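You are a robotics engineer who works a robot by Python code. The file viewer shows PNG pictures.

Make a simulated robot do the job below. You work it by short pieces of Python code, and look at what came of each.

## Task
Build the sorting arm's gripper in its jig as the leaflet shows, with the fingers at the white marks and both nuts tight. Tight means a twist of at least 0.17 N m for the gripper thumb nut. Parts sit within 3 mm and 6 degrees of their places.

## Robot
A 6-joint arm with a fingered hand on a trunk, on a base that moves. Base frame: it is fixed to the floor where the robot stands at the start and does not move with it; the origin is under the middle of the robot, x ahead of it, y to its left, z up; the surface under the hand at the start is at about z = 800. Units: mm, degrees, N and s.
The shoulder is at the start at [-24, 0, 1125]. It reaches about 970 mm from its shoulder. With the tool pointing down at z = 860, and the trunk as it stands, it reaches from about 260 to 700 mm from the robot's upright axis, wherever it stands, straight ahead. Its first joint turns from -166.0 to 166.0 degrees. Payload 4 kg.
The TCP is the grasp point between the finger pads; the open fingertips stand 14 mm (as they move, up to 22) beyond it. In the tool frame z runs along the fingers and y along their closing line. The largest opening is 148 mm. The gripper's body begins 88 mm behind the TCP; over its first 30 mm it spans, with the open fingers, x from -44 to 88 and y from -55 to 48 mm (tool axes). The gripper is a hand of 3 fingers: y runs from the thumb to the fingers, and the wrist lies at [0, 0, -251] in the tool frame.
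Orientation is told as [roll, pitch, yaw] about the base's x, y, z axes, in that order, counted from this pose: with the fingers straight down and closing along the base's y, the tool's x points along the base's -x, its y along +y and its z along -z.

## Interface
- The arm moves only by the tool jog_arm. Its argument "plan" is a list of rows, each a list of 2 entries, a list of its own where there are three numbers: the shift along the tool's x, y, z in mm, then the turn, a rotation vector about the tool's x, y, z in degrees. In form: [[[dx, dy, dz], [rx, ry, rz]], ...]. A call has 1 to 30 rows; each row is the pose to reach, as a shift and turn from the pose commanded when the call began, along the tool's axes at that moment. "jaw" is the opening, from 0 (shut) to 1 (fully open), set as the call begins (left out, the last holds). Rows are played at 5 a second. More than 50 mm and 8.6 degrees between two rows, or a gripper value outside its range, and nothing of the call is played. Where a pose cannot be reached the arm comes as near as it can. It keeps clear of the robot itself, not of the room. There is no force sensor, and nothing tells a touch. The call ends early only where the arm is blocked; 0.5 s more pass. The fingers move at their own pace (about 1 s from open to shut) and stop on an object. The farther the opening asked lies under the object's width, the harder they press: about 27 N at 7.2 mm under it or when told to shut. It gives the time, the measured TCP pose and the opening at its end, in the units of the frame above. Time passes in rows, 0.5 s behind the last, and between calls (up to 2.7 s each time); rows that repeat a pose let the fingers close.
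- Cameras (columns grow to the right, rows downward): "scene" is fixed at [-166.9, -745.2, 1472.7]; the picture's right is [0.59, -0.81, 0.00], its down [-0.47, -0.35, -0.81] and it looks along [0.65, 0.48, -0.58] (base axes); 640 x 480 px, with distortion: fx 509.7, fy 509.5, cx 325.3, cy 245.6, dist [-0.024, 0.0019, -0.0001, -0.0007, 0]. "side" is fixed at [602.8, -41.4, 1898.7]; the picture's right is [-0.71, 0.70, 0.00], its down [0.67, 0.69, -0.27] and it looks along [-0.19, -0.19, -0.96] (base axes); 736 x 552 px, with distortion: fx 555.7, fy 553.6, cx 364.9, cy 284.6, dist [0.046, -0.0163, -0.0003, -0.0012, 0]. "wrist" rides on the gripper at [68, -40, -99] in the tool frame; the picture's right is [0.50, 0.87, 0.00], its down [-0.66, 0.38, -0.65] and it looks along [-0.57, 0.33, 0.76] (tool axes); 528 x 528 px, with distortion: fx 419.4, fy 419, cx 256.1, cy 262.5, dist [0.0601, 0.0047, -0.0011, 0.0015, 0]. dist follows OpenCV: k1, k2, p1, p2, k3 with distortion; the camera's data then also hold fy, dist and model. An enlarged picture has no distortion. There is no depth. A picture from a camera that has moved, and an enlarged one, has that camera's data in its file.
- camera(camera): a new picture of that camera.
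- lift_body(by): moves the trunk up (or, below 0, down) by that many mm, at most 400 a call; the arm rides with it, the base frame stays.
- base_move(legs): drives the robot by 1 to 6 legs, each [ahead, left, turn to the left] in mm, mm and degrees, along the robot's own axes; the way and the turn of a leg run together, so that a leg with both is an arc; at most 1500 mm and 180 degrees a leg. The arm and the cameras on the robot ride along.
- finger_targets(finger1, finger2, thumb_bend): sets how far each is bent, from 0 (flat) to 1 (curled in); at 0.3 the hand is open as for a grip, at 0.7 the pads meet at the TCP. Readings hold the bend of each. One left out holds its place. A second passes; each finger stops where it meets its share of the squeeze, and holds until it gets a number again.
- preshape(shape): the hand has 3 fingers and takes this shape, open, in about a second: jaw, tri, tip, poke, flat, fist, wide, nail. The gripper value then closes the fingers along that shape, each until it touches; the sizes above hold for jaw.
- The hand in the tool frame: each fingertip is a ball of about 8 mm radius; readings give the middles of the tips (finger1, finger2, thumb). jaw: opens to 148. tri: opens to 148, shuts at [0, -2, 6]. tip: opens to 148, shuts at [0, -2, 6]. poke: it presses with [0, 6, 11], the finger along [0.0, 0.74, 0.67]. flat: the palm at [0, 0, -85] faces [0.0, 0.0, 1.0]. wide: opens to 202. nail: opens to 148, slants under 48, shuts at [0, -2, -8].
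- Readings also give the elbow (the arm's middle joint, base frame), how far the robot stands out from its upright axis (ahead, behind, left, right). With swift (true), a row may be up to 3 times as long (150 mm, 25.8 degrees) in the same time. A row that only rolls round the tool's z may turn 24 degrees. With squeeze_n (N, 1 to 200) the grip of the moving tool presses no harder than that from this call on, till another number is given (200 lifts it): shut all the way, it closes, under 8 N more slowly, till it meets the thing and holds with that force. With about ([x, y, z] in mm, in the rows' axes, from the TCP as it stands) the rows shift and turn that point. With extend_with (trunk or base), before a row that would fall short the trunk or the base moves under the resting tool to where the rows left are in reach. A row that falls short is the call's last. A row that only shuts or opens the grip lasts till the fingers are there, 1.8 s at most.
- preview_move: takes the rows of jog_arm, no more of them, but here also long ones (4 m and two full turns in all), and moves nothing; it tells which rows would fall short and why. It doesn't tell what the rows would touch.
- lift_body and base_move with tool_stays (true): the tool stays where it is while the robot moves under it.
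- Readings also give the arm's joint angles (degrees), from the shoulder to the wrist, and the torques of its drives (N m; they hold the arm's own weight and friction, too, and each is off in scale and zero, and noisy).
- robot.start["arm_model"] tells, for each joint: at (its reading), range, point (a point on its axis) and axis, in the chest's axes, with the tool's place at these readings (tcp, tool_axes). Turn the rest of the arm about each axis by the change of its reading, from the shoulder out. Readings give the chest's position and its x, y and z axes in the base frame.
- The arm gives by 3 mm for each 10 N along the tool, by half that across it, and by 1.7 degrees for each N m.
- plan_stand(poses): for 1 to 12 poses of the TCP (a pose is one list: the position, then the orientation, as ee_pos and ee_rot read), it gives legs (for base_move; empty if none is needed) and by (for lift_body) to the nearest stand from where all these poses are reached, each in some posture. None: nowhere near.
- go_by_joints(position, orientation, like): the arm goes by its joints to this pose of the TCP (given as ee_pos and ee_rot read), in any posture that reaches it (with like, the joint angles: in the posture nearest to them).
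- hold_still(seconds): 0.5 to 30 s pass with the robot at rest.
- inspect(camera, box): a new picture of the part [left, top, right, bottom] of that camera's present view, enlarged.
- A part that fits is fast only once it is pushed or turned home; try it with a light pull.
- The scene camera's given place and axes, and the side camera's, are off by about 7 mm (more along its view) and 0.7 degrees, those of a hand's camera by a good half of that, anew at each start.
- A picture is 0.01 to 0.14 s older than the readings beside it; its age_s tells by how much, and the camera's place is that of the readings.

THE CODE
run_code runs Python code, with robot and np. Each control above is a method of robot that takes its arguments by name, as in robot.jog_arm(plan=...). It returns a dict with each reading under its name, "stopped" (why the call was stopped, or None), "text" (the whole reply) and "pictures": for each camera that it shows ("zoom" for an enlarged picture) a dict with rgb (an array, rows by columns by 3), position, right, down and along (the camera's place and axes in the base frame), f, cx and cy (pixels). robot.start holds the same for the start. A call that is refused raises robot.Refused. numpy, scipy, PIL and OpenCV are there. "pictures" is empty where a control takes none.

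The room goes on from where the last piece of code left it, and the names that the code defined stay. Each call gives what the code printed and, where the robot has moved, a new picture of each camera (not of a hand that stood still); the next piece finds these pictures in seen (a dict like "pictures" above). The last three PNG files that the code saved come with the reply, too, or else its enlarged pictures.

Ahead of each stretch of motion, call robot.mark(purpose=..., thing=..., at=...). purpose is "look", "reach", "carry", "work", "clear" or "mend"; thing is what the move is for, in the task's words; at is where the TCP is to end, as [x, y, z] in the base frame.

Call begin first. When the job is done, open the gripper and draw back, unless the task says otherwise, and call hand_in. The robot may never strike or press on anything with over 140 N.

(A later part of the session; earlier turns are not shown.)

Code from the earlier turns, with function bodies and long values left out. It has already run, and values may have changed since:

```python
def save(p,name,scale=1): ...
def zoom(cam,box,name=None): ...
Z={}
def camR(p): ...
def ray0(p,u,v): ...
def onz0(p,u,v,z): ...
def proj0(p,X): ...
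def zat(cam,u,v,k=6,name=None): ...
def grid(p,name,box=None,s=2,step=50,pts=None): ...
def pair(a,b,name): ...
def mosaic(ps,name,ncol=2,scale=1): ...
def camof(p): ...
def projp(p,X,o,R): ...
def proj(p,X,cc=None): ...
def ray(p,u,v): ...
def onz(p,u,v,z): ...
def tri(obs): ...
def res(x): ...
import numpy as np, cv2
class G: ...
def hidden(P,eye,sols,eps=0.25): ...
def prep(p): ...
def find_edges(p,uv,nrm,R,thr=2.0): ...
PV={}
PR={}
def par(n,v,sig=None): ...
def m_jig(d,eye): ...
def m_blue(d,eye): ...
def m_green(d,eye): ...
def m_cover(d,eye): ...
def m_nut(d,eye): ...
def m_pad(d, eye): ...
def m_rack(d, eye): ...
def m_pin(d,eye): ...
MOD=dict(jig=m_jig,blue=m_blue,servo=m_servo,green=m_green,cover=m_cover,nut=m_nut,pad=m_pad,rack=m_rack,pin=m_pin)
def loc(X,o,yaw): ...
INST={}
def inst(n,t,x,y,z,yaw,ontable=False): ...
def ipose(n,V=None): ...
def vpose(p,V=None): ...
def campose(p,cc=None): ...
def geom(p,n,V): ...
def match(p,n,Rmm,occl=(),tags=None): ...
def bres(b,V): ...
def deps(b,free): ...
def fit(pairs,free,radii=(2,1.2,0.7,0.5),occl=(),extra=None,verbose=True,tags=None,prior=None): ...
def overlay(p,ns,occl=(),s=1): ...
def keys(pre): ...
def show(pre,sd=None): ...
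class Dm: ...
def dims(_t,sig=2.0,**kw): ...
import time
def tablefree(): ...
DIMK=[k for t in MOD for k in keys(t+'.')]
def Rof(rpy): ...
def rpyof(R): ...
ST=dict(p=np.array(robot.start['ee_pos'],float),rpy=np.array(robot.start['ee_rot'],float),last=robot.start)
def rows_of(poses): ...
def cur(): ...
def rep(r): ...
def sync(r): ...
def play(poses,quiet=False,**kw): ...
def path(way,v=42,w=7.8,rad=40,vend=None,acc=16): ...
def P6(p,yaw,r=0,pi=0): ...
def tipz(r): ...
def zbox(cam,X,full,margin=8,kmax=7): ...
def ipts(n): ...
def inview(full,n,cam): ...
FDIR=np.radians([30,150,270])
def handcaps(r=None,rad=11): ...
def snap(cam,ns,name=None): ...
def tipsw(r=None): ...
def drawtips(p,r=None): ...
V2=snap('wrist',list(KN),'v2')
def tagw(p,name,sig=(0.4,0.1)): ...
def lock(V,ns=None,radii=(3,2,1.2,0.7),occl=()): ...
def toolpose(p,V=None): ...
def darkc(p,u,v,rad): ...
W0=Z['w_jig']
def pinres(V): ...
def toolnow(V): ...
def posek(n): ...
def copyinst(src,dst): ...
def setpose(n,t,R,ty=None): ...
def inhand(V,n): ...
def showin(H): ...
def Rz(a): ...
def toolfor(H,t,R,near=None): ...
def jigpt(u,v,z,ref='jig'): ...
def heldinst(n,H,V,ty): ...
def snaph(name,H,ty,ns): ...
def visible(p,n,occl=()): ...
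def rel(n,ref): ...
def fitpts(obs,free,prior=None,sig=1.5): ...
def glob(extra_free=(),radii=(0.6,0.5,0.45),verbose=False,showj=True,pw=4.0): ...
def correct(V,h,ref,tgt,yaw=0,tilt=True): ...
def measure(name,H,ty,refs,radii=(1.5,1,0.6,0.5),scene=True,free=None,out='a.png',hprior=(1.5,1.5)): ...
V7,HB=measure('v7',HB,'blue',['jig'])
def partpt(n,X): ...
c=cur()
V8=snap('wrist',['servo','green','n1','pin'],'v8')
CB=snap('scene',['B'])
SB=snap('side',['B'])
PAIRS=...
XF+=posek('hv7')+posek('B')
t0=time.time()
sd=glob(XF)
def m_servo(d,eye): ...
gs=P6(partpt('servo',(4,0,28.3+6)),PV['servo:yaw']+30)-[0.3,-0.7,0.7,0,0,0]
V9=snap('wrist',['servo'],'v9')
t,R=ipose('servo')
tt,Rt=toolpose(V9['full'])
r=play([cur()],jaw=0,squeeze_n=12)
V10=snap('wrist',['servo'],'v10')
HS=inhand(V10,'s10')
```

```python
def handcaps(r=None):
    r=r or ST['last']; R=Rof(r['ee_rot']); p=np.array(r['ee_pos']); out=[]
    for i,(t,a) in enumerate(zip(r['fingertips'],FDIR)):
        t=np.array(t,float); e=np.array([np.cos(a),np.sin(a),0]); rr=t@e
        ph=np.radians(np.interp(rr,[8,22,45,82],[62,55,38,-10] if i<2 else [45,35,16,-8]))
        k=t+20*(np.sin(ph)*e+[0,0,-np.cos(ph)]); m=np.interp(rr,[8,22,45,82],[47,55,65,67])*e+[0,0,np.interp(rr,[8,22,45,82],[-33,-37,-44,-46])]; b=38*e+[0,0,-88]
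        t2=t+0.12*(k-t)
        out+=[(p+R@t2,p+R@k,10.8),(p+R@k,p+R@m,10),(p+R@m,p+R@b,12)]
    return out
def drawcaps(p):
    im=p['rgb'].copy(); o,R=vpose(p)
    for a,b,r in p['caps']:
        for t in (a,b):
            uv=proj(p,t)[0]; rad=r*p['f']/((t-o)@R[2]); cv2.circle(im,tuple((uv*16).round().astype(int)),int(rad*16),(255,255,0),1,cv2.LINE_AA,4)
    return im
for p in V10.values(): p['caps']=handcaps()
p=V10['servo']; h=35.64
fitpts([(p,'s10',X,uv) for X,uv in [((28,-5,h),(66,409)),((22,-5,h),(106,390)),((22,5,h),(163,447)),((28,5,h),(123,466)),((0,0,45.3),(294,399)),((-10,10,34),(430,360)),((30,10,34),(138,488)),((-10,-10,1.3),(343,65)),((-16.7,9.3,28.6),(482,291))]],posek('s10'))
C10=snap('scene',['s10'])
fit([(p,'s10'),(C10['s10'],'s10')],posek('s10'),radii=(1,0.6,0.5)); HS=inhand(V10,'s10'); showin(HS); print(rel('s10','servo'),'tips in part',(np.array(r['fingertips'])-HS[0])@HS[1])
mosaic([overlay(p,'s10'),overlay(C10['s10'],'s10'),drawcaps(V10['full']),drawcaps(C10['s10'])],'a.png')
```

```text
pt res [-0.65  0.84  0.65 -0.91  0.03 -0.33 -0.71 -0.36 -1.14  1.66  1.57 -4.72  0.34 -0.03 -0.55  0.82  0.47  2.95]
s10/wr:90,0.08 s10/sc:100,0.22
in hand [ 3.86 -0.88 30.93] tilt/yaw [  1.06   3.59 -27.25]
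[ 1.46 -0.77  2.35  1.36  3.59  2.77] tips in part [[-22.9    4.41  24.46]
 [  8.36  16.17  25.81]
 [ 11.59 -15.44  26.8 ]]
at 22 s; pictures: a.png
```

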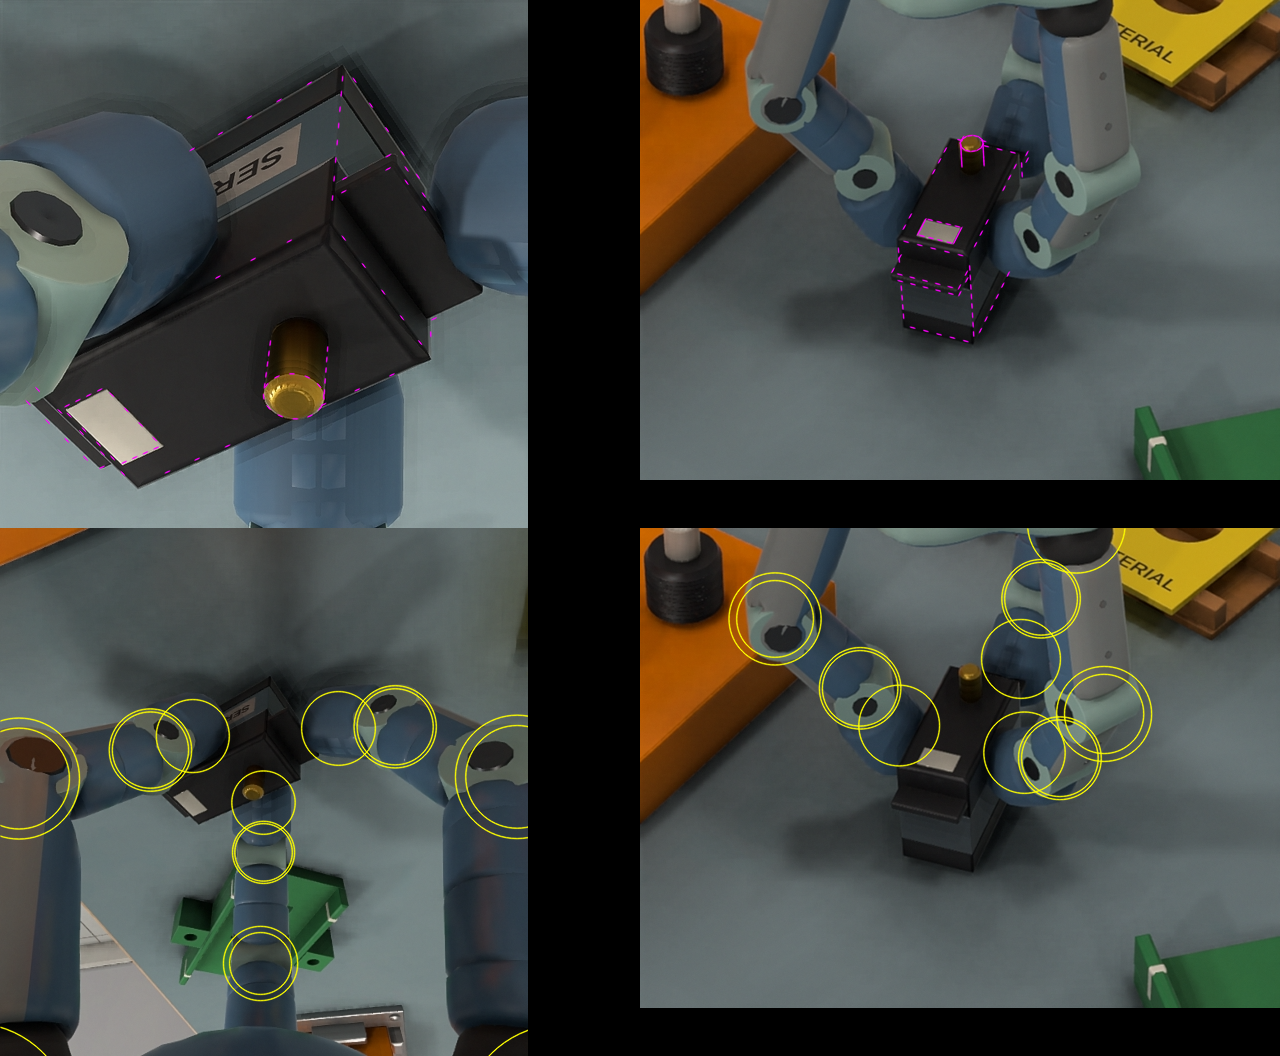

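```python
robot.mark(purpose='carry',thing='servo',at=[422,-28,852])
c=cur()
r=play([c+[0,0,d,0,0,0] for d in (6,16,30,42)])
V11,HS=measure('v11',HS,'servo',['green'],radii=(2,1.2,0.7,0.5),hprior=(3,4))
print('tips in part',(np.array(r['fingertips'])-HS[0])@HS[1])
```

```text
t=23.2 stopped: None pos [400.0, -327.4, 872.2] rot [0.3, -0.1, -137.2] cmd [ 401.14 -327.14  873.05    0.      0.   -137.06] gap 26.9 bend [0.64, 0.67, 0.62]
   tips [[16.7, 10.0, 4.0], [-12.2, 8.5, 5.4], [-0.3, -19.9, 5.4]] q [30.6, 27.1, 0.0, 119.9, 8.5, 26.4, 9.3] tq [2.26, -17.04, 0.42, -3.61, -0.03, 0.3, 0.04]
green/wr:153,0.06 hv11/wr:68,0.12 hv11/sc:79,0.24
jv11. x=-0.02 y=1.14 z=-0.54 a=0.08 b=0.00 c=-0.04
in hand [ 4.95  1.52 31.57] tilt/yaw [  2.19   8.93 -27.41]
tool-cmd [-0.83 -0.6  -0.69  0.23  0.04 -0.16] rel to green [133.86  48.13  43.35   2.38   9.07 144.23]
tips in part [[-18.44   3.08  24.91]
 [  7.8   15.15  27.16]
 [ 10.28 -15.51  28.72]]
at 23 s; pictures: scene, wrist, side, a.png
```

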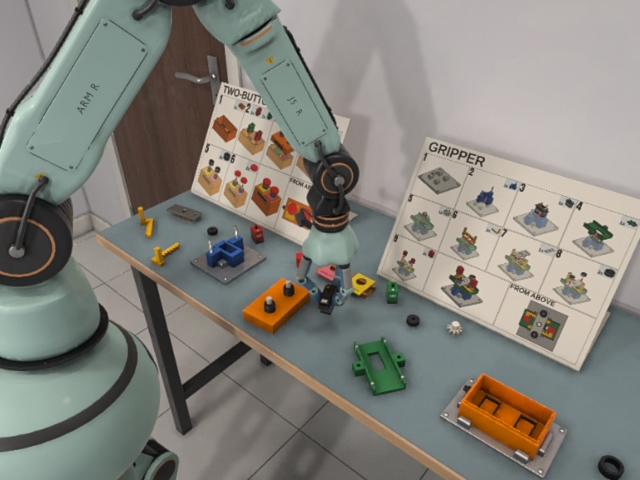

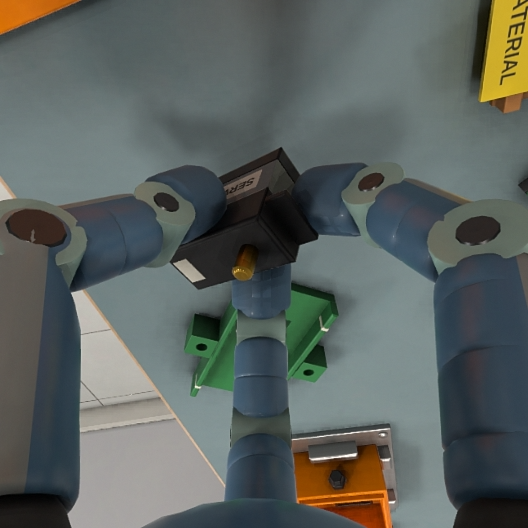

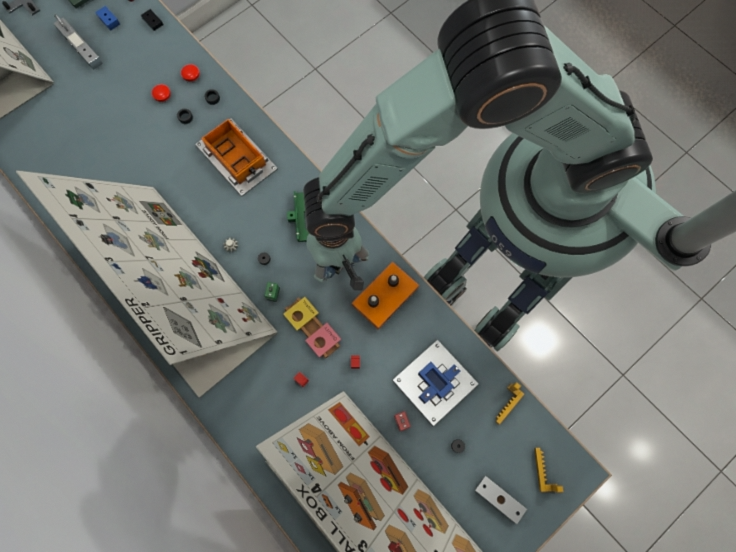

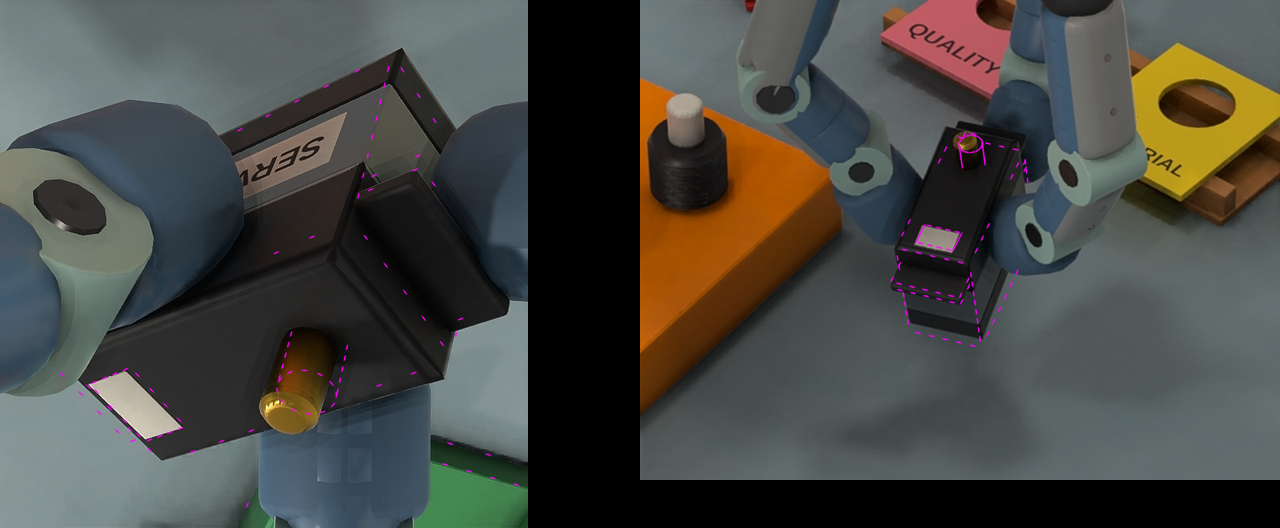

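```python
p=V11['hv11']; n='hv11'
fitpts([(p,n,X,uv) for X,uv in [((28,-5,h),(88,385)),((22,-5,h),(128,371)),((22,5,h),(183,428)),((28,5,h),(146,441)),((0,0,45.3),(287,416)),((-10,10,34),(444,378)),((30,10,34),(161,460)),((-10,-10,1.3),(402,48)),((-16.7,9.3,28.6),(508,313))]],posek(n),prior={k:(PV[k],30) for k in posek(n)})
fit([(p,n),(V11['scene'],n),(V11['green'],'green')],posek(n)+keys('jv11.'),radii=(1,0.6,0.5),prior={k:(PV[k],30) for k in posek(n)}); HS=inhand(V11,n); showin(HS); show(n+':'); show('jv11.')
print('tips in part',(np.array(r['fingertips'])-HS[0])@HS[1])
mosaic([overlay(p,n),overlay(V11['scene'],n)],'a.png')
```

```text
pt res [ 0.   -0.24 -2.23 -0.07 -0.53  0.35 -1.23 -0.66 -0.18  0.94  2.38 -3.6   2.76 -0.17 -0.08  1.05 -0.82  2.33]
hv11/wr:85,0.04 hv11/sc:106,0.09 green/wr:152,0.05
in hand [ 8.07  1.5  28.33] tilt/yaw [  1.28  14.89 -25.99]
hv11: x=407.11 y=-323.23 z=843.99 yaw=-163.04 rx=1.53 ry=15.03
jv11. x=-0.27 y=1.35 z=-0.60 a=0.02 b=-0.02 c=0.06
tips in part [[-17.34   4.31  20.47]
 [  8.76  15.75  25.71]
 [ 10.45 -14.98  26.84]]
at 23 s; pictures: a.png
```

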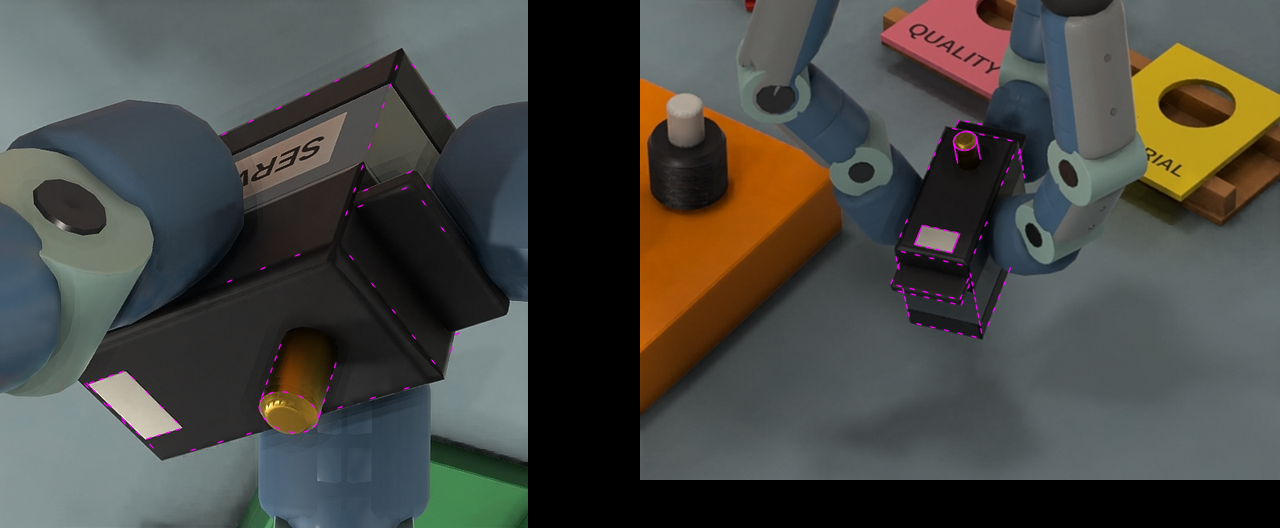

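```python
def capsat(q,tips):
    return handcaps({'ee_rot':q[3:],'ee_pos':q[:3],'fingertips':tips})
def sdist(P,N,d):
    e=P@N.T-d
    if len(d)==6: 
        m=np.maximum(e[:,0::2],e[:,1::2]); return np.where(m.max(1)>0,np.linalg.norm(np.maximum(m,0),axis=1),m.max(1))
    m=np.c_[e[:,:-2].max(1),e[:,-2:].max(1)]; return np.where(m.max(1)>0,np.linalg.norm(np.maximum(m,0),axis=1),m.max(1))
def clear(q,tips,ns):
    out=[]
    for a,b,rad in capsat(q,tips):
        P=a+np.linspace(0,1,12)[:,None]*(b-a); best=1e3
        for n in ns:
            t,R=ipose(n); ty=INST[n]['t']
            for N,d in MOD[ty](Dm(ty,PV),np.array([100,30,200.])).sol: best=min(best,sdist((P-t)@R,N,d).min()-rad)
        out.append(best)
    return np.array(out).reshape(3,3)
def tipsr(rs):
    rs=np.broadcast_to(rs,3); return [[x*np.cos(a),x*np.sin(a),6] for x,a in zip(rs,FDIR)]
for zb in (22,19.5,17):
    q=toolfor(HS,partpt('B',(0,0,zb)),Rz(PV['B:yaw']),near=-60); print(zb,q,clear(q,r['fingertips'],['B']).ravel(),clear(q,tipsr(27),['B']).ravel())
print(robot.preview_move(plan=rows_of([q+[0,0,60,0,0,0],q]))['text'])
save(np.zeros((8,8,3),np.uint8),'a.png')
```

```text
22 [426.21 -25.83 856.95  -7.81 -12.78 -66.29] [ 2.91 14.07 45.84  2.61  3.28 22.02  2.33  2.96 21.5 ] [ 0.14 16.65 49.52  5.61  8.9  28.11  1.41  2.36 24.8 ]
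19.5 [426.22 -25.83 854.45  -7.81 -12.78 -66.29] [ 0.41 12.11 44.01  2.61  3.13 19.95  1.98  2.09 19.22] [-2.1  15.11 47.74  5.61  8.88 26.09  0.95  1.75 22.55]
17 [426.22 -25.83 851.95  -7.81 -12.78 -66.29] [-2.09 10.26 42.22  0.87  3.13 17.94  1.97  1.27 16.97] [-4.15 13.74 46.02  4.68  8.87 24.14  0.82  1.3  20.35]
every row is in reach
fingertips at the last pose, as now bent (base frame): [[429.0, -8.0, 844.0], [438.0, -35.0, 849.0], [408.0, -35.0, 850.0]]
at 23 s; pictures: scene, wrist, side, a.png
```

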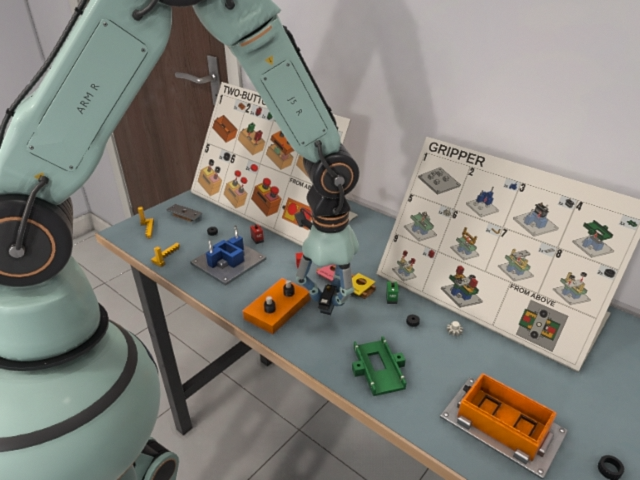

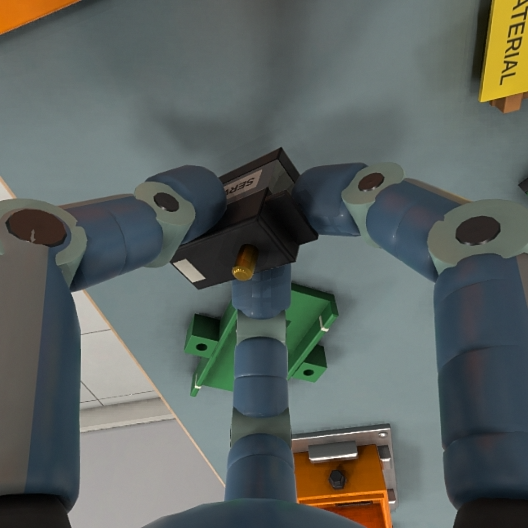

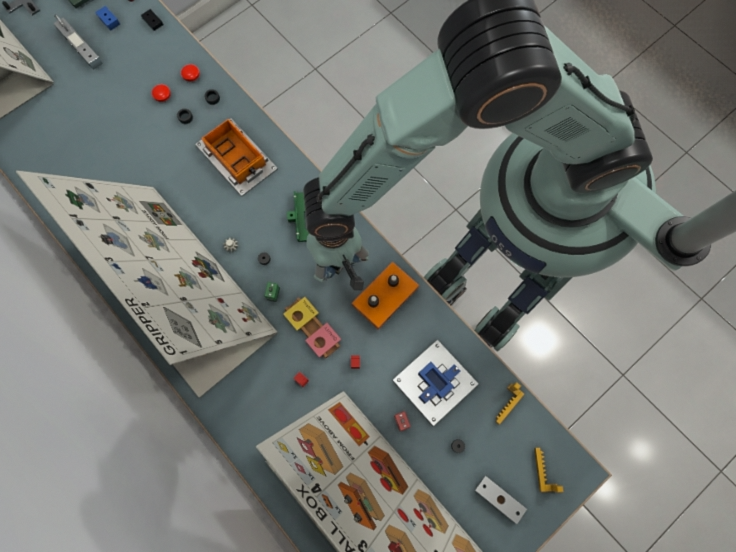

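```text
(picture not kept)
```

```python
q=toolfor(HS,partpt('B',(0,0,36)),Rz(PV['B:yaw']),near=-60)
robot.mark(purpose='carry',thing='servo',at=list((q[:3]-[0,0,15]).round(1)))
c=cur()
r=play(path([P6((c[0]+2,c[1]+25,925),c[5]+5),np.r_[q[0],q[1]-3,920,q[3:]],q],rad=40,vend=6))
V12,HS=measure('v12',HS,'servo',['B','jig'],radii=(1.5,1,0.7,0.5),hprior=(2,3))
print('tips in part',(np.array(r['fingertips'])-HS[0])@HS[1])
```

```text
t=26.2 stopped: None pos [425.8, -28.2, 871.1] rot [-7.7, -12.8, -66.5] cmd [426.21 -25.8  870.95  -7.81 -12.78 -66.29] gap 26.8 bend [0.64, 0.67, 0.62]
   tips [[18.2, 10.4, 4.2], [-12.2, 8.5, 5.4], [-0.3, -19.9, 5.4]] q [-20.1, 28.1, 0.0, 119.3, -27.5, 35.9, 21.3] tq [0.28, -17.82, 0.11, -3.08, -0.05, 0.37, -0.1]
B/wr:131,0.07 jig/wr:110,0.10 hv12/wr:83,0.04 hv12/sc:95,0.14
jv12. x=0.32 y=0.64 z=0.07 a=-0.00 b=-0.03 c=-0.03
in hand [ 8.68  1.55 28.29] tilt/yaw [  0.07  16.12 -26.23]
tool-cmd [-0.03 -0.95 -0.5  -0.04 -0.   -0.21] rel to B [ 0.39 -0.22 35.4  -1.21  1.29 -0.48]
tips in part [[-18.65   3.76  19.68]
 [  8.69  15.5   26.32]
 [ 10.49 -15.24  26.88]]
at 26 s; pictures: scene, wrist, side, a.png
```

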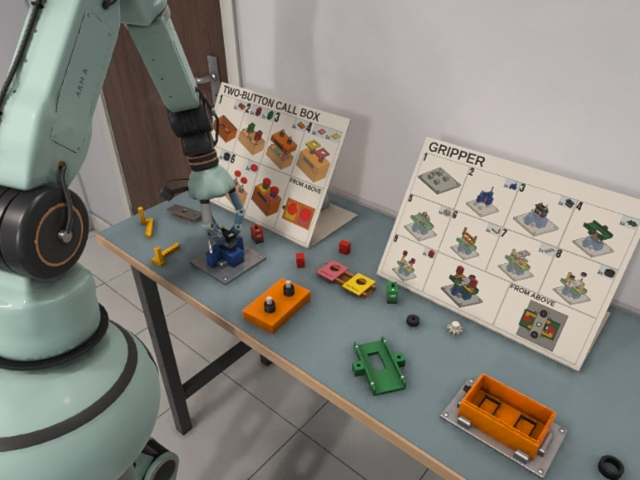

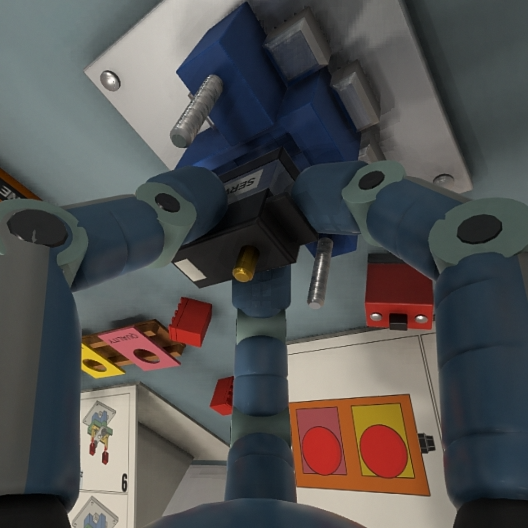

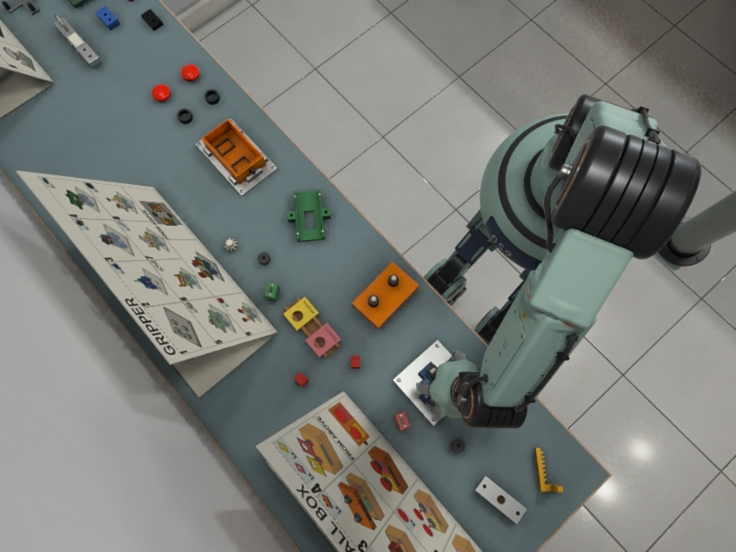

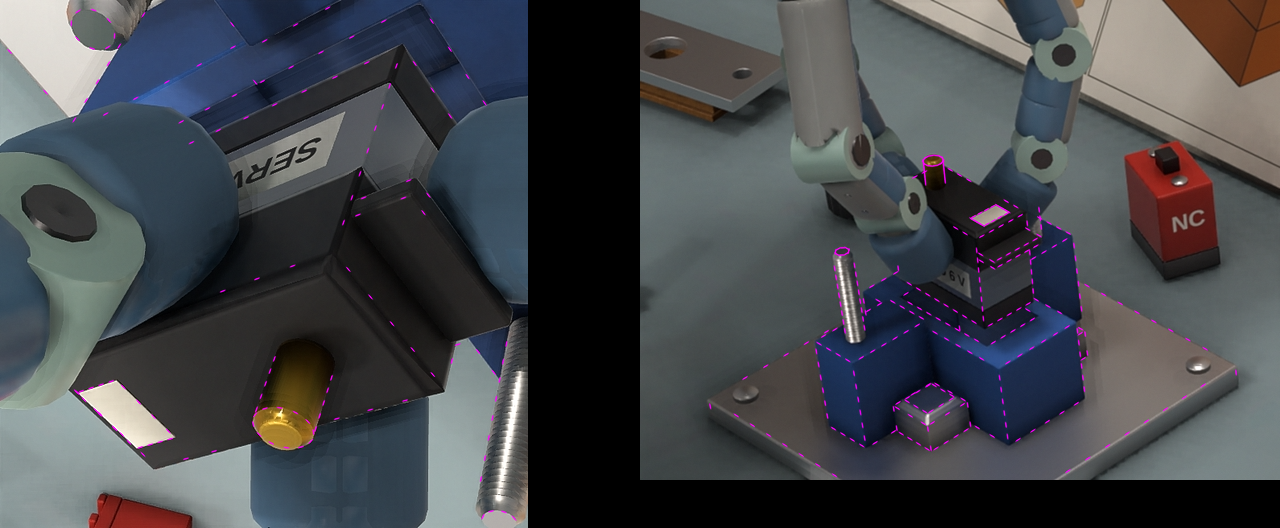

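```python
q=correct(V12,'hv12','B',(0,0,31)); print(q-cur())
r=play([q,q+[0,0,-3,0,0,0],q+[0,0,-6.5,0,0,0],q+[0,0,-9.8,0,0,0]])
V13,HS=measure('v13',HS,'servo',['B','jig'],radii=(1.5,1,0.7,0.5),hprior=(2,3))
```

```text
[-0.32  1.05 -4.33  0.51 -1.61  0.35]
t=27.4 stopped: None pos [426.6, -26.0, 857.8] rot [-7.5, -14.1, -66.1] cmd [425.89 -24.75 856.82  -7.3  -14.39 -65.94] gap 26.3 bend [0.65, 0.67, 0.62]
   tips [[16.4, 10.8, 3.5], [-12.2, 8.5, 5.4], [-0.3, -19.9, 5.4]] q [-21.1, 30.1, 0.0, 119.4, -31.4, 34.6, 25.8] tq [0.1, -18.07, 0.37, -2.9, -0.15, 0.28, 0.0]
B/wr:117,0.09 jig/wr:93,0.22 hv13/wr:71,0.07 hv13/sc:81,0.15
jv13. x=-0.45 y=0.45 z=0.26 a=0.04 b=-0.02 c=0.06
in hand [ 9.51  1.36 27.56] tilt/yaw [ -0.39  17.4  -26.08]
tool-cmd [ 0.71 -0.82 -0.12 -0.12  0.16 -0.05] rel to B [-1.08  0.12 22.11 -0.66  1.49  0.28]
at 27 s; pictures: scene, wrist, side, a.png
```

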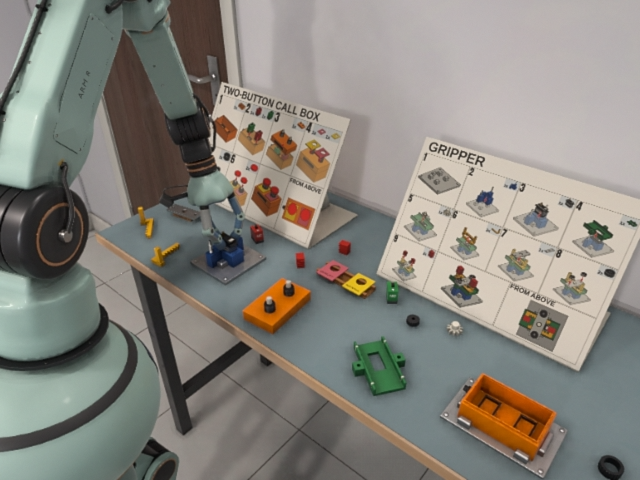

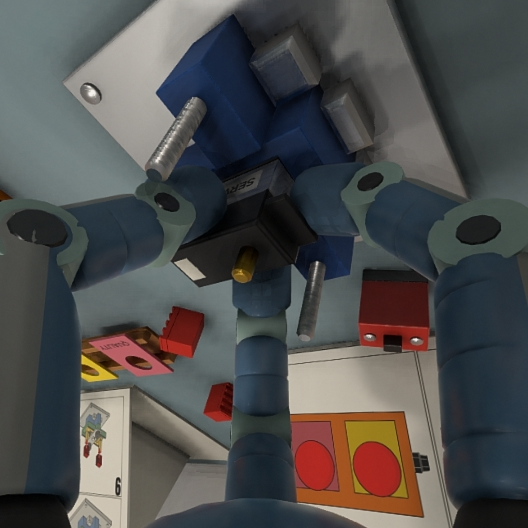

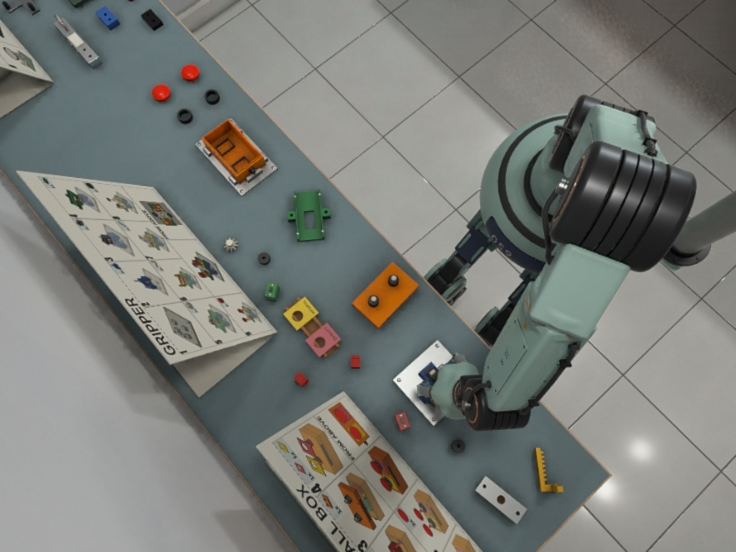

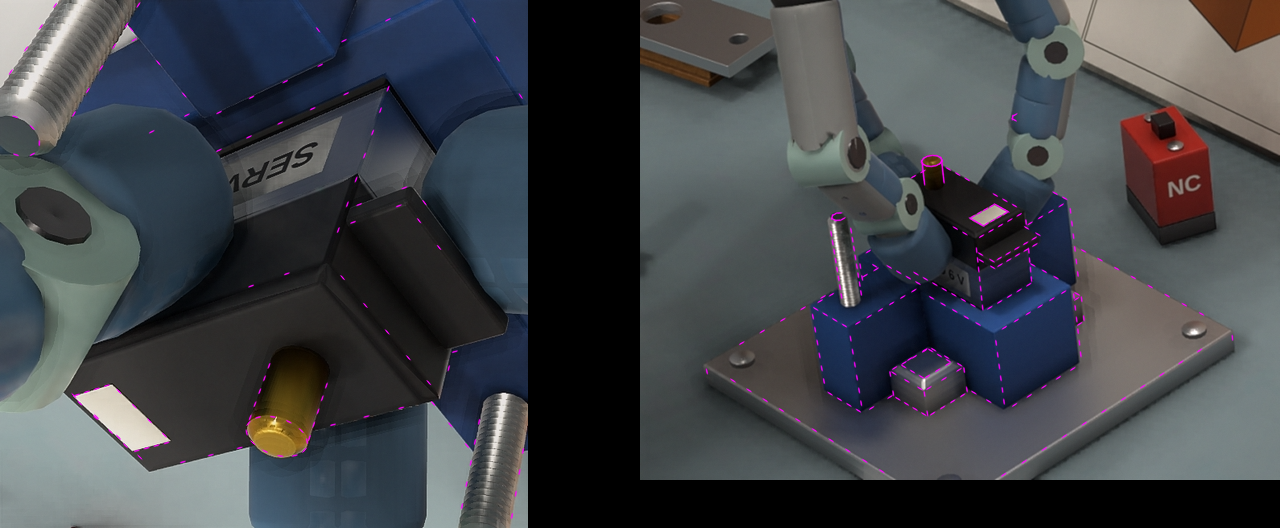

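```python
play([cur()+[-0.3,-1.0,-0.6,0,0,0]],quiet=True)
robot.mark(purpose='clear',thing='servo',at=[426,-22,900])
r=play([cur(),cur()],jaw=0.31)
inst('S','servo',*partpt('B',(0,0,3.2)),PV['B:yaw'])
C14=snap('scene',['S','B']); V14=snap('wrist',['S','B','jig'],'v14')
mosaic([overlay(V14['B'],['S','B'],occl=['S','B']),overlay(C14['B'],['S','B'],occl=['S','B'])],'a.png')
```

```text
t=29.5 stopped: None pos [425.9, -26.6, 859.1] rot [-7.4, -14.0, -66.1] cmd [425.59 -25.75 856.22  -7.3  -14.39 -65.94] gap 48.4 bend [0.59, 0.58, 0.57]
   tips [[25.8, 14.7, 3.5], [-25.1, 15.9, 5.8], [0.0, -31.6, 5.5]] q [-21.0, 29.9, 0.0, 119.6, -31.3, 34.4, 25.7] tq [-0.17, -15.44, 0.27, -2.79, 0.19, -0.12, -0.04]
at 30 s; pictures: scene, wrist, side, a.png
```

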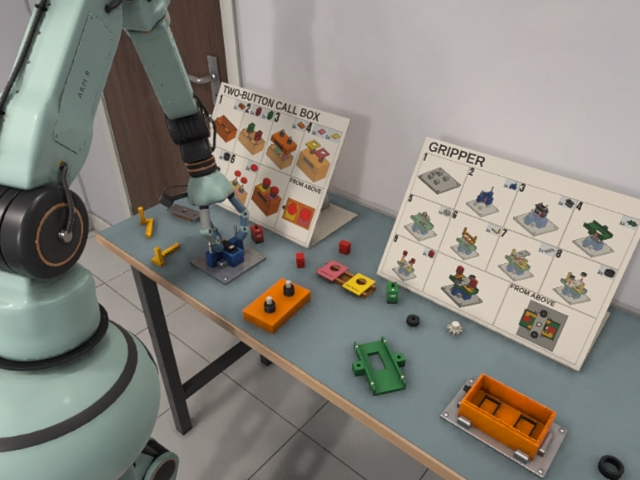

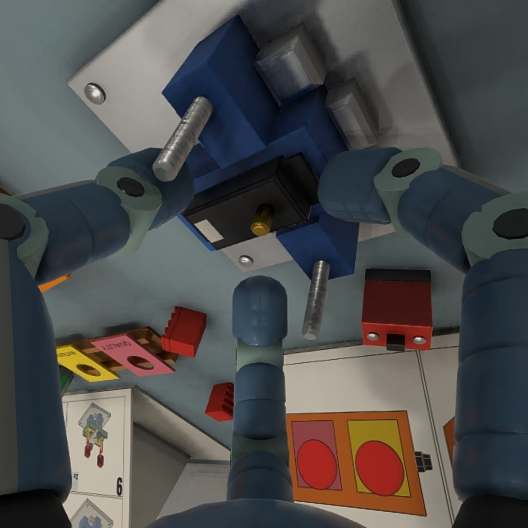

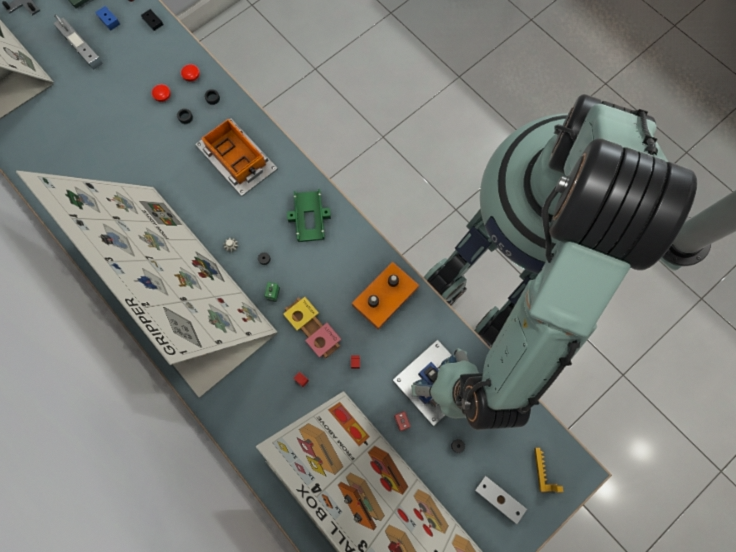

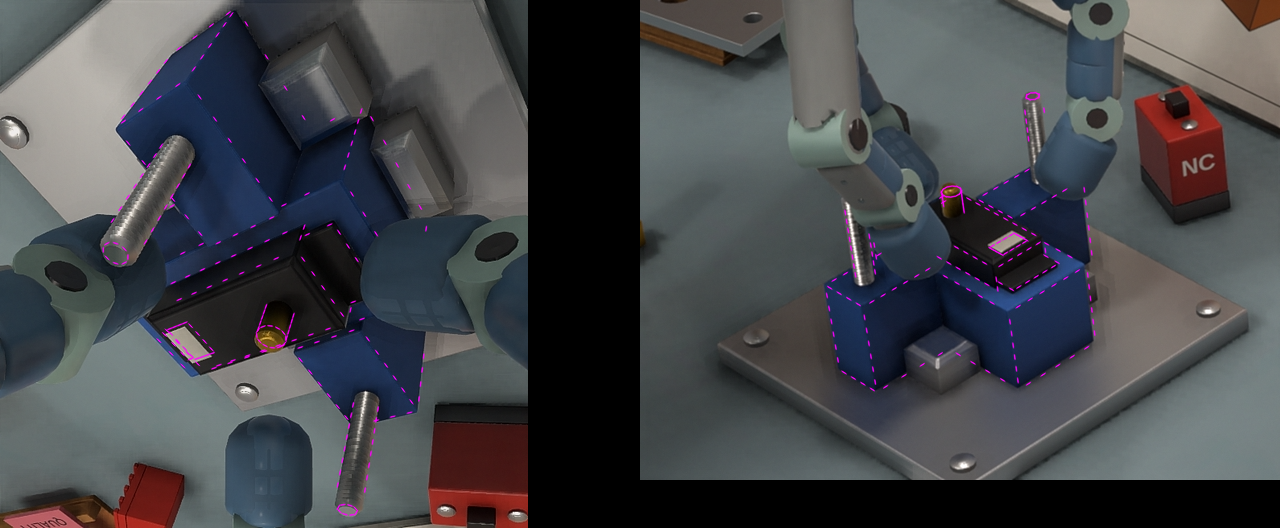

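```python
for V in (V14,C14):
    for p in V.values(): p['occl']=['S','B','jig']
copyinst('B','B0')
PAIRS=[(p,'B0' if n=='B' else n) for p,n in PAIRS]; XF=[k for k in XF if not k.startswith('B:')]+posek('B0')
fit([(V14['jig'],'jig'),(V14['B'],'B')],keys('jv14.'),radii=(1.2,0.8,0.5),verbose=False)
new=[(V14['jig'],'jig'),(V14['B'],'B'),(V14['S'],'S'),(C14['B'],'B'),(C14['S'],'S')]
fit(new,keys('jv14.')+posek('B')+posek('S'),radii=(1.2,0.8,0.5))
V12['B']['occl']=['hv12','jig']; V12['jig']['occl']=['hv12','B0']
PAIRS+=new+[(V12['jig'],'jig'),(V12['B'],'B0'),(V9['servo'],'servo')]; XF+=posek('B')+posek('S')
sd=glob(XF)
print('B in jig',rel('B','jig'),'S in B',rel('S','B'))
tt,Rt=toolpose(V14['full']); t,R=ipose('B'); print('tips in B',(tt+np.array(r['fingertips'])@Rt.T-t)@R); print('tool-cmd',toolnow(V14)-cur())
mosaic([overlay(V14['B'],['S','B']),overlay(C14['B'],['S','B'])],'a.png')
```

```text
jig/wr:94,0.11 B/wr:133,0.06 S/wr:79,0.05 B/sc:115,0.10 S/sc:73,0.14
T 798.983790239319 1.0530711748713806
cam.scene x=-4.22(0.69) y=3.78(0.92) z=-2.89(0.82) a=0.87(0.02) b=-0.35(0.04) c=-0.08(0.03)
cam.side x=0.38(0.65) y=-0.25(0.66) z=6.91(1.19) a=0.34(0.03) b=-0.12(0.03) c=0.03(0.04)
cam.wrist x=-0.38(0.21) y=2.06(0.74) z=-4.38(0.79) a=0.08(0.04) b=-0.18(0.05) c=0.08(0.05)
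jv0. x=-0.57 y=-0.32 z=0.35 a=-0.10 b=-0.02 c=0.06
jv1. x=-0.44 y=-0.19 z=-0.14 a=0.00 b=0.09 c=0.00
jv12. x=0.28 y=0.04 z=0.17 a=-0.02 b=-0.00 c=-0.02
jv14. x=-0.25 y=0.18 z=-0.28 a=0.02 b=-0.05 c=-0.02
jv2. x=0.15 y=-0.05 z=0.10 a=0.02 b=-0.02 c=-0.04
jv3. x=0.51 y=0.40 z=0.20 a=0.02 b=-0.03 c=0.00
jv5. x=0.70 y=0.60 z=-0.57 a=0.09 b=-0.01 c=-0.05
jv7. x=-0.13 y=-0.88 z=-0.35 a=-0.01 b=0.02 c=0.01
jv8. x=-0.31 y=-0.16 z=0.42 a=-0.05 b=0.02 c=0.02
jv9. x=0.00 y=0.48 z=0.07 a=0.03 b=0.05 c=0.00
B in jig [-0.49  0.33  0.34 -0.04 -0.18  0.  ] S in B [ 0.09  0.29  4.01  0.48  0.15 -0.05]
tips in B [[-25.98   4.16  39.33]
 [ 18.11  27.75  49.21]
 [ 16.53 -25.96  49.27]]
tool-cmd [-0.19 -0.71  1.71 -0.07  0.34 -0.16]
at 30 s; pictures: a.png
```

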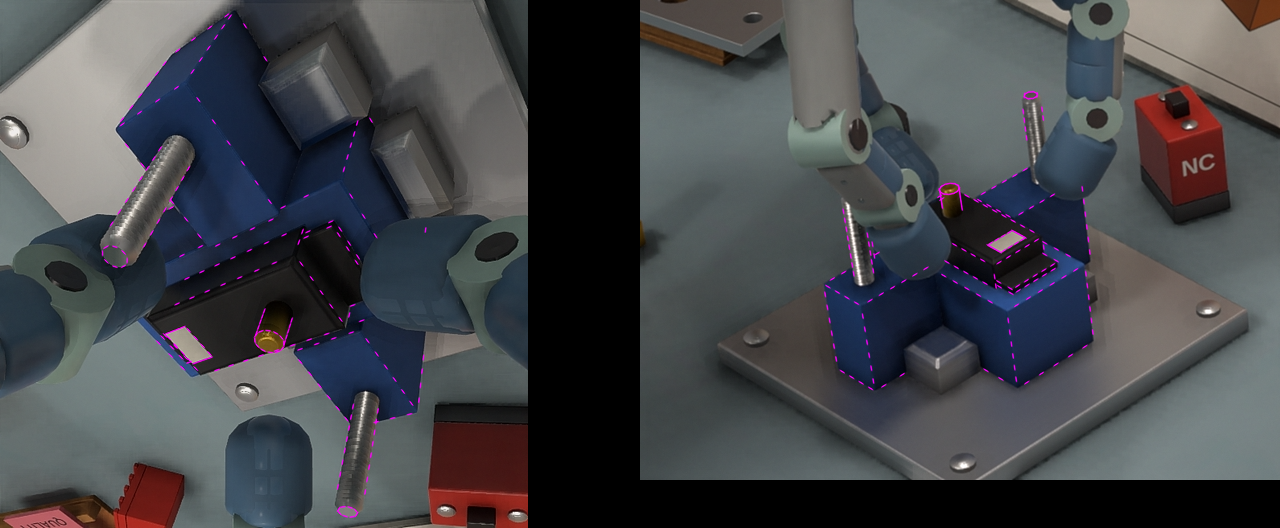

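```python
def drawtips2(p,V,tips,s=1):
    im=cv2.resize(p['rgb'],None,fx=s,fy=s,interpolation=cv2.INTER_CUBIC); o,R=vpose(p); tt,Rt=toolpose(V)
    for t in tt+np.array(tips)@Rt.T:
        uv=(proj(p,t)[0]+.5)*s-.5; rad=8*s*p['f']/((t-o)@R[2]); cv2.circle(im,tuple((uv*16).round().astype(int)),int(rad*16),(255,255,0),1,cv2.LINE_AA,4); cv2.circle(im,tuple((uv*16).round().astype(int)),16,(255,255,0),1,cv2.LINE_AA,4)
    return im
mosaic([drawtips2(V2['ctips'],V2['full'],tipsr(45.5)),drawtips2(C10['s10'],V9['full'],[[21.0, 12.4, 5.0], [-12.2, 8.5, 5.4], [-0.6, -21.1, 5.2]]),drawtips2(C14['S'],V14['full'],r['fingertips']),drawtips2(Z['tipscene0'],W0,tipsr(82))],'a.png',scale=1.2)
save(drawtips2(V14['full'],V14['full'],r['fingertips'],2),'b.png')
```

```text
at 30 s; pictures: a.png, b.png
```

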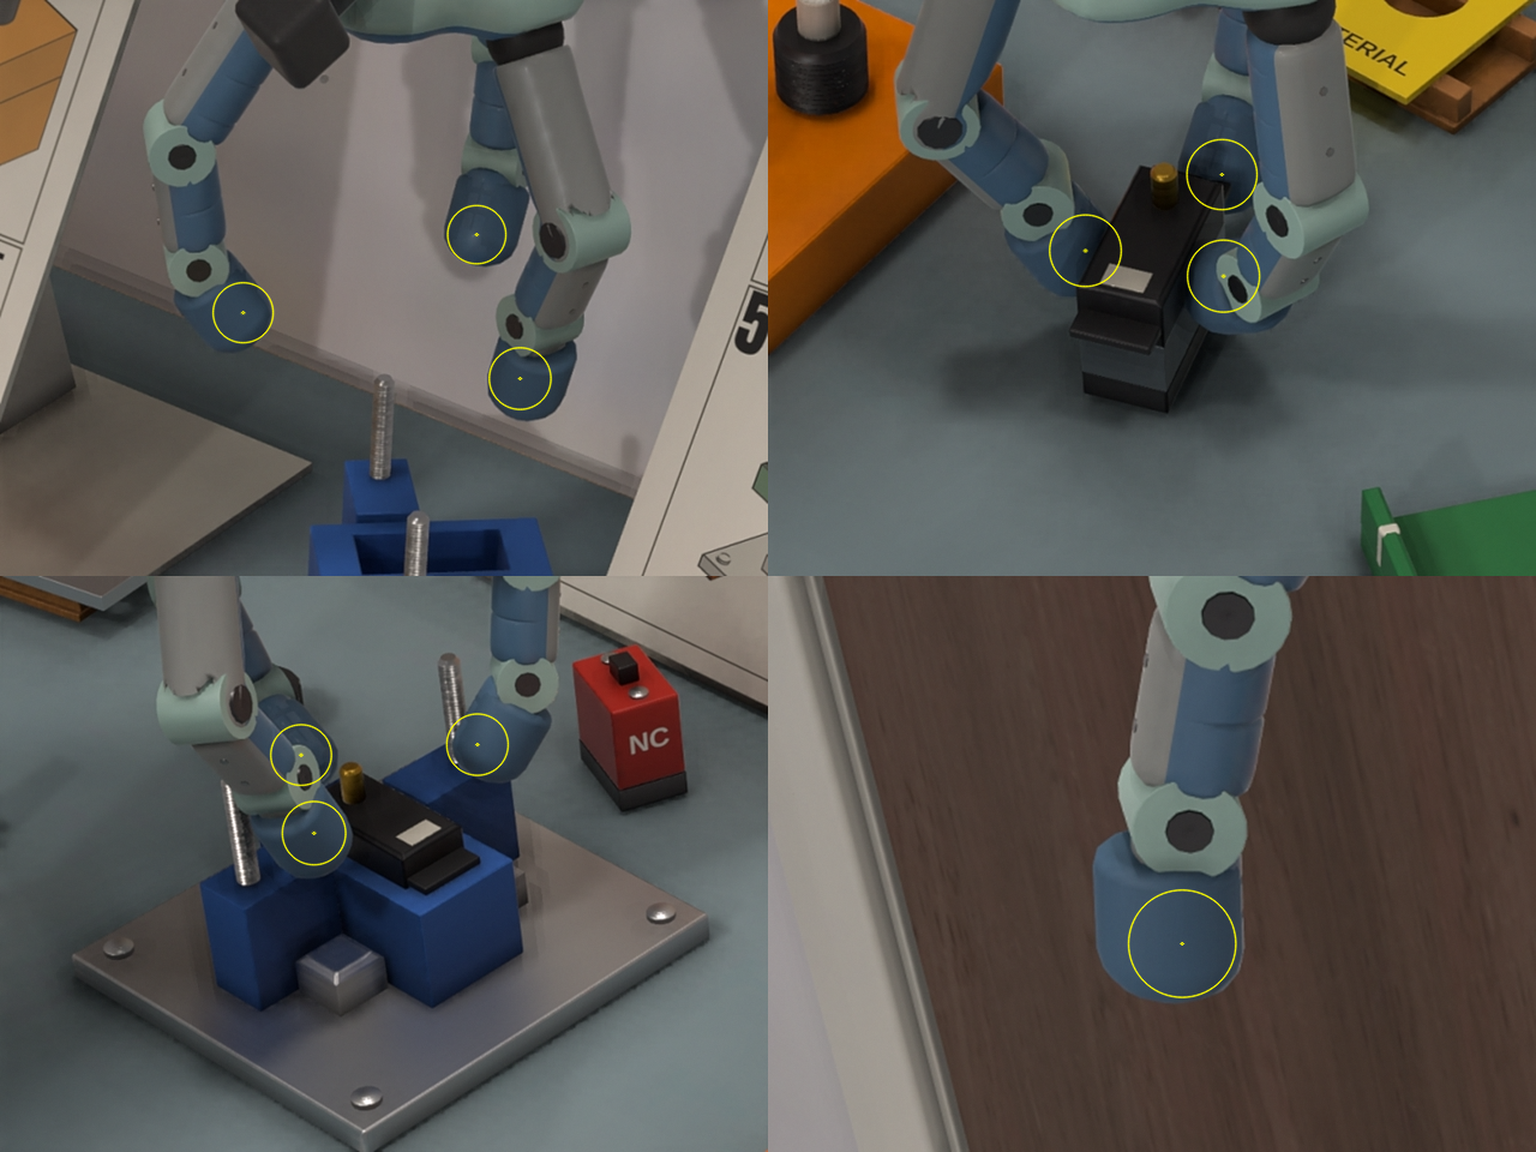

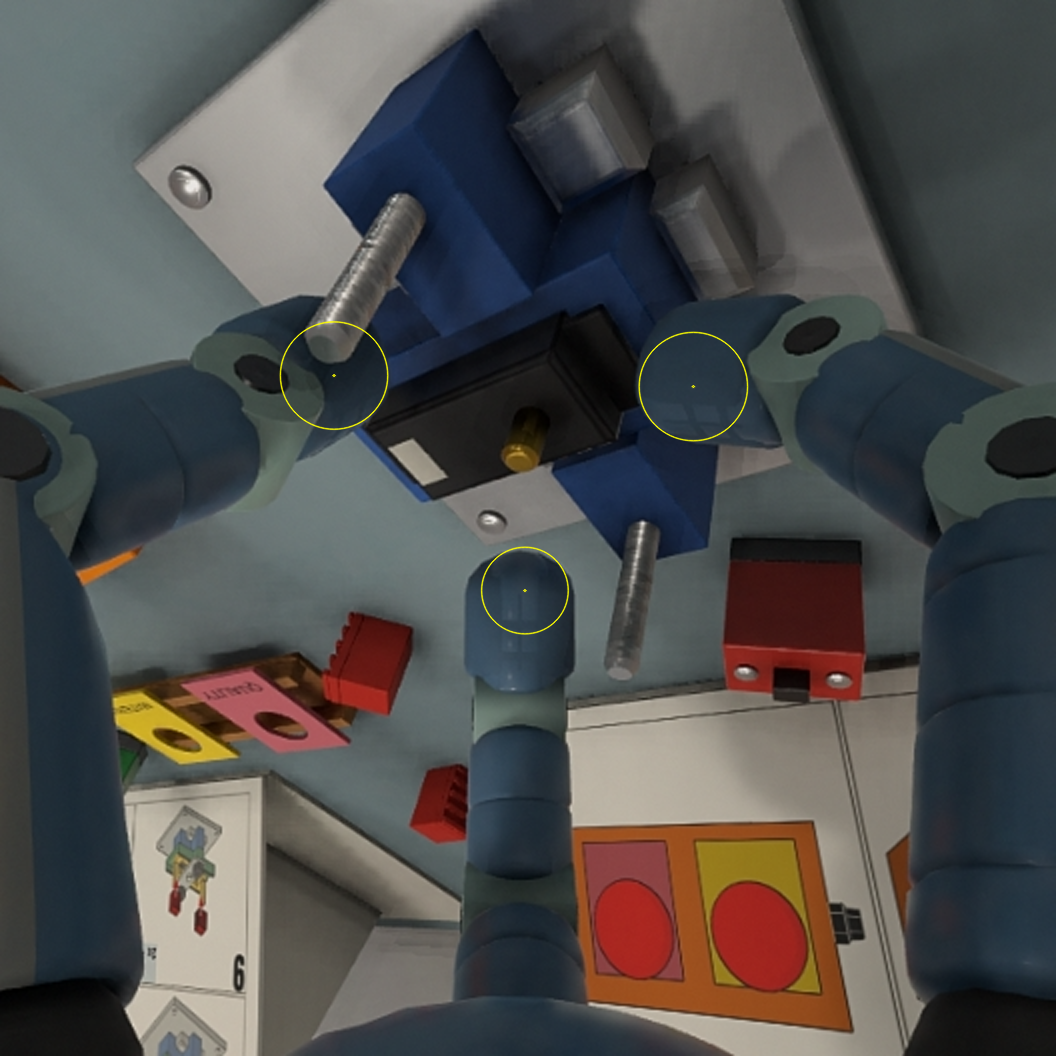

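```python
gg=P6(partpt('green',(0,10,12.5+6)),PV['green:yaw']-90-30); print(gg)
c=cur()
r=play([c+[0,-0.5,d,0,0,0] for d in (8,22,42)],quiet=True)
robot.mark(purpose='reach',thing='green guide',at=list(gg[:3].round(1)))
r=play(path([np.r_[c[0],c[1]-15,935,c[3:]*[.8,.8,1]],P6((gg[0]+5,gg[1]+40,915),gg[5]),gg+[0,0,40,0,0,0]],rad=50,vend=8),jaw=0.84)
V15=snap('wrist',['green'],'v15'); prs=lock(V15,radii=(2,1.2,0.7,0.5)); print('tool-cmd',toolnow(V15)-cur())
def fixedfit(ns,occl=None,out=None,radii=(1,0.6,0.5),free=None):
    occl=list(occl or ns)+['jig']; C=snap('scene',ns); S=snap('side',ns); prs=[]
    for V in (C,S):
        for n in ns:
            if n in V: V[n]['occl']=occl; prs.append((V[n],n))
    fit(prs,free or [k for n in ns for k in posek(n)],radii=radii,prior={k:(PV[k],2) for n in ns for k in posek(n)})
    for n in ns: print(n,'in jig',rel(n,'jig'))
    return C,S
C15,S15=fixedfit(['B','S'])
mosaic([overlay(V15['green'],'green'),overlay(S15['B'],['B','S'])],'a.png')
```

```text
[ 350.67 -453.98  817.48    0.      0.    -68.82]
t=33.9 stopped: None pos [351.8, -453.6, 858.7] rot [-0.1, -0.2, -68.8] cmd [ 350.67 -453.98  857.48    0.      0.    -68.82] gap 122.3 bend [0.37, 0.37, 0.37]
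   tips [[59.7, 34.2, 5.9], [-60.6, 34.9, 6.5], [-1.0, -69.7, 5.2]] q [46.9, 34.0, 0.0, 111.5, 11.0, 29.7, -77.5] tq [2.08, -18.47, 0.12, -3.33, -0.12, 0.25, 0.04]
green/wr:207,0.06
jv15. x=-0.23 y=1.70 z=1.67 a=0.04 b=-0.05 c=0.07
tool-cmd [ 0.33  0.22  0.52 -0.12 -0.19  0.06]
B/sc:159,0.07 S/sc:89,0.17 B/si:128,0.09 S/si:86,0.04
B in jig [-0.47  0.49  0.2   0.02 -0.05 -0.03]
S in jig [-0.47  0.51  4.35 -0.1   0.34 -0.3 ]
at 34 s; pictures: scene, wrist, side, a.png
```

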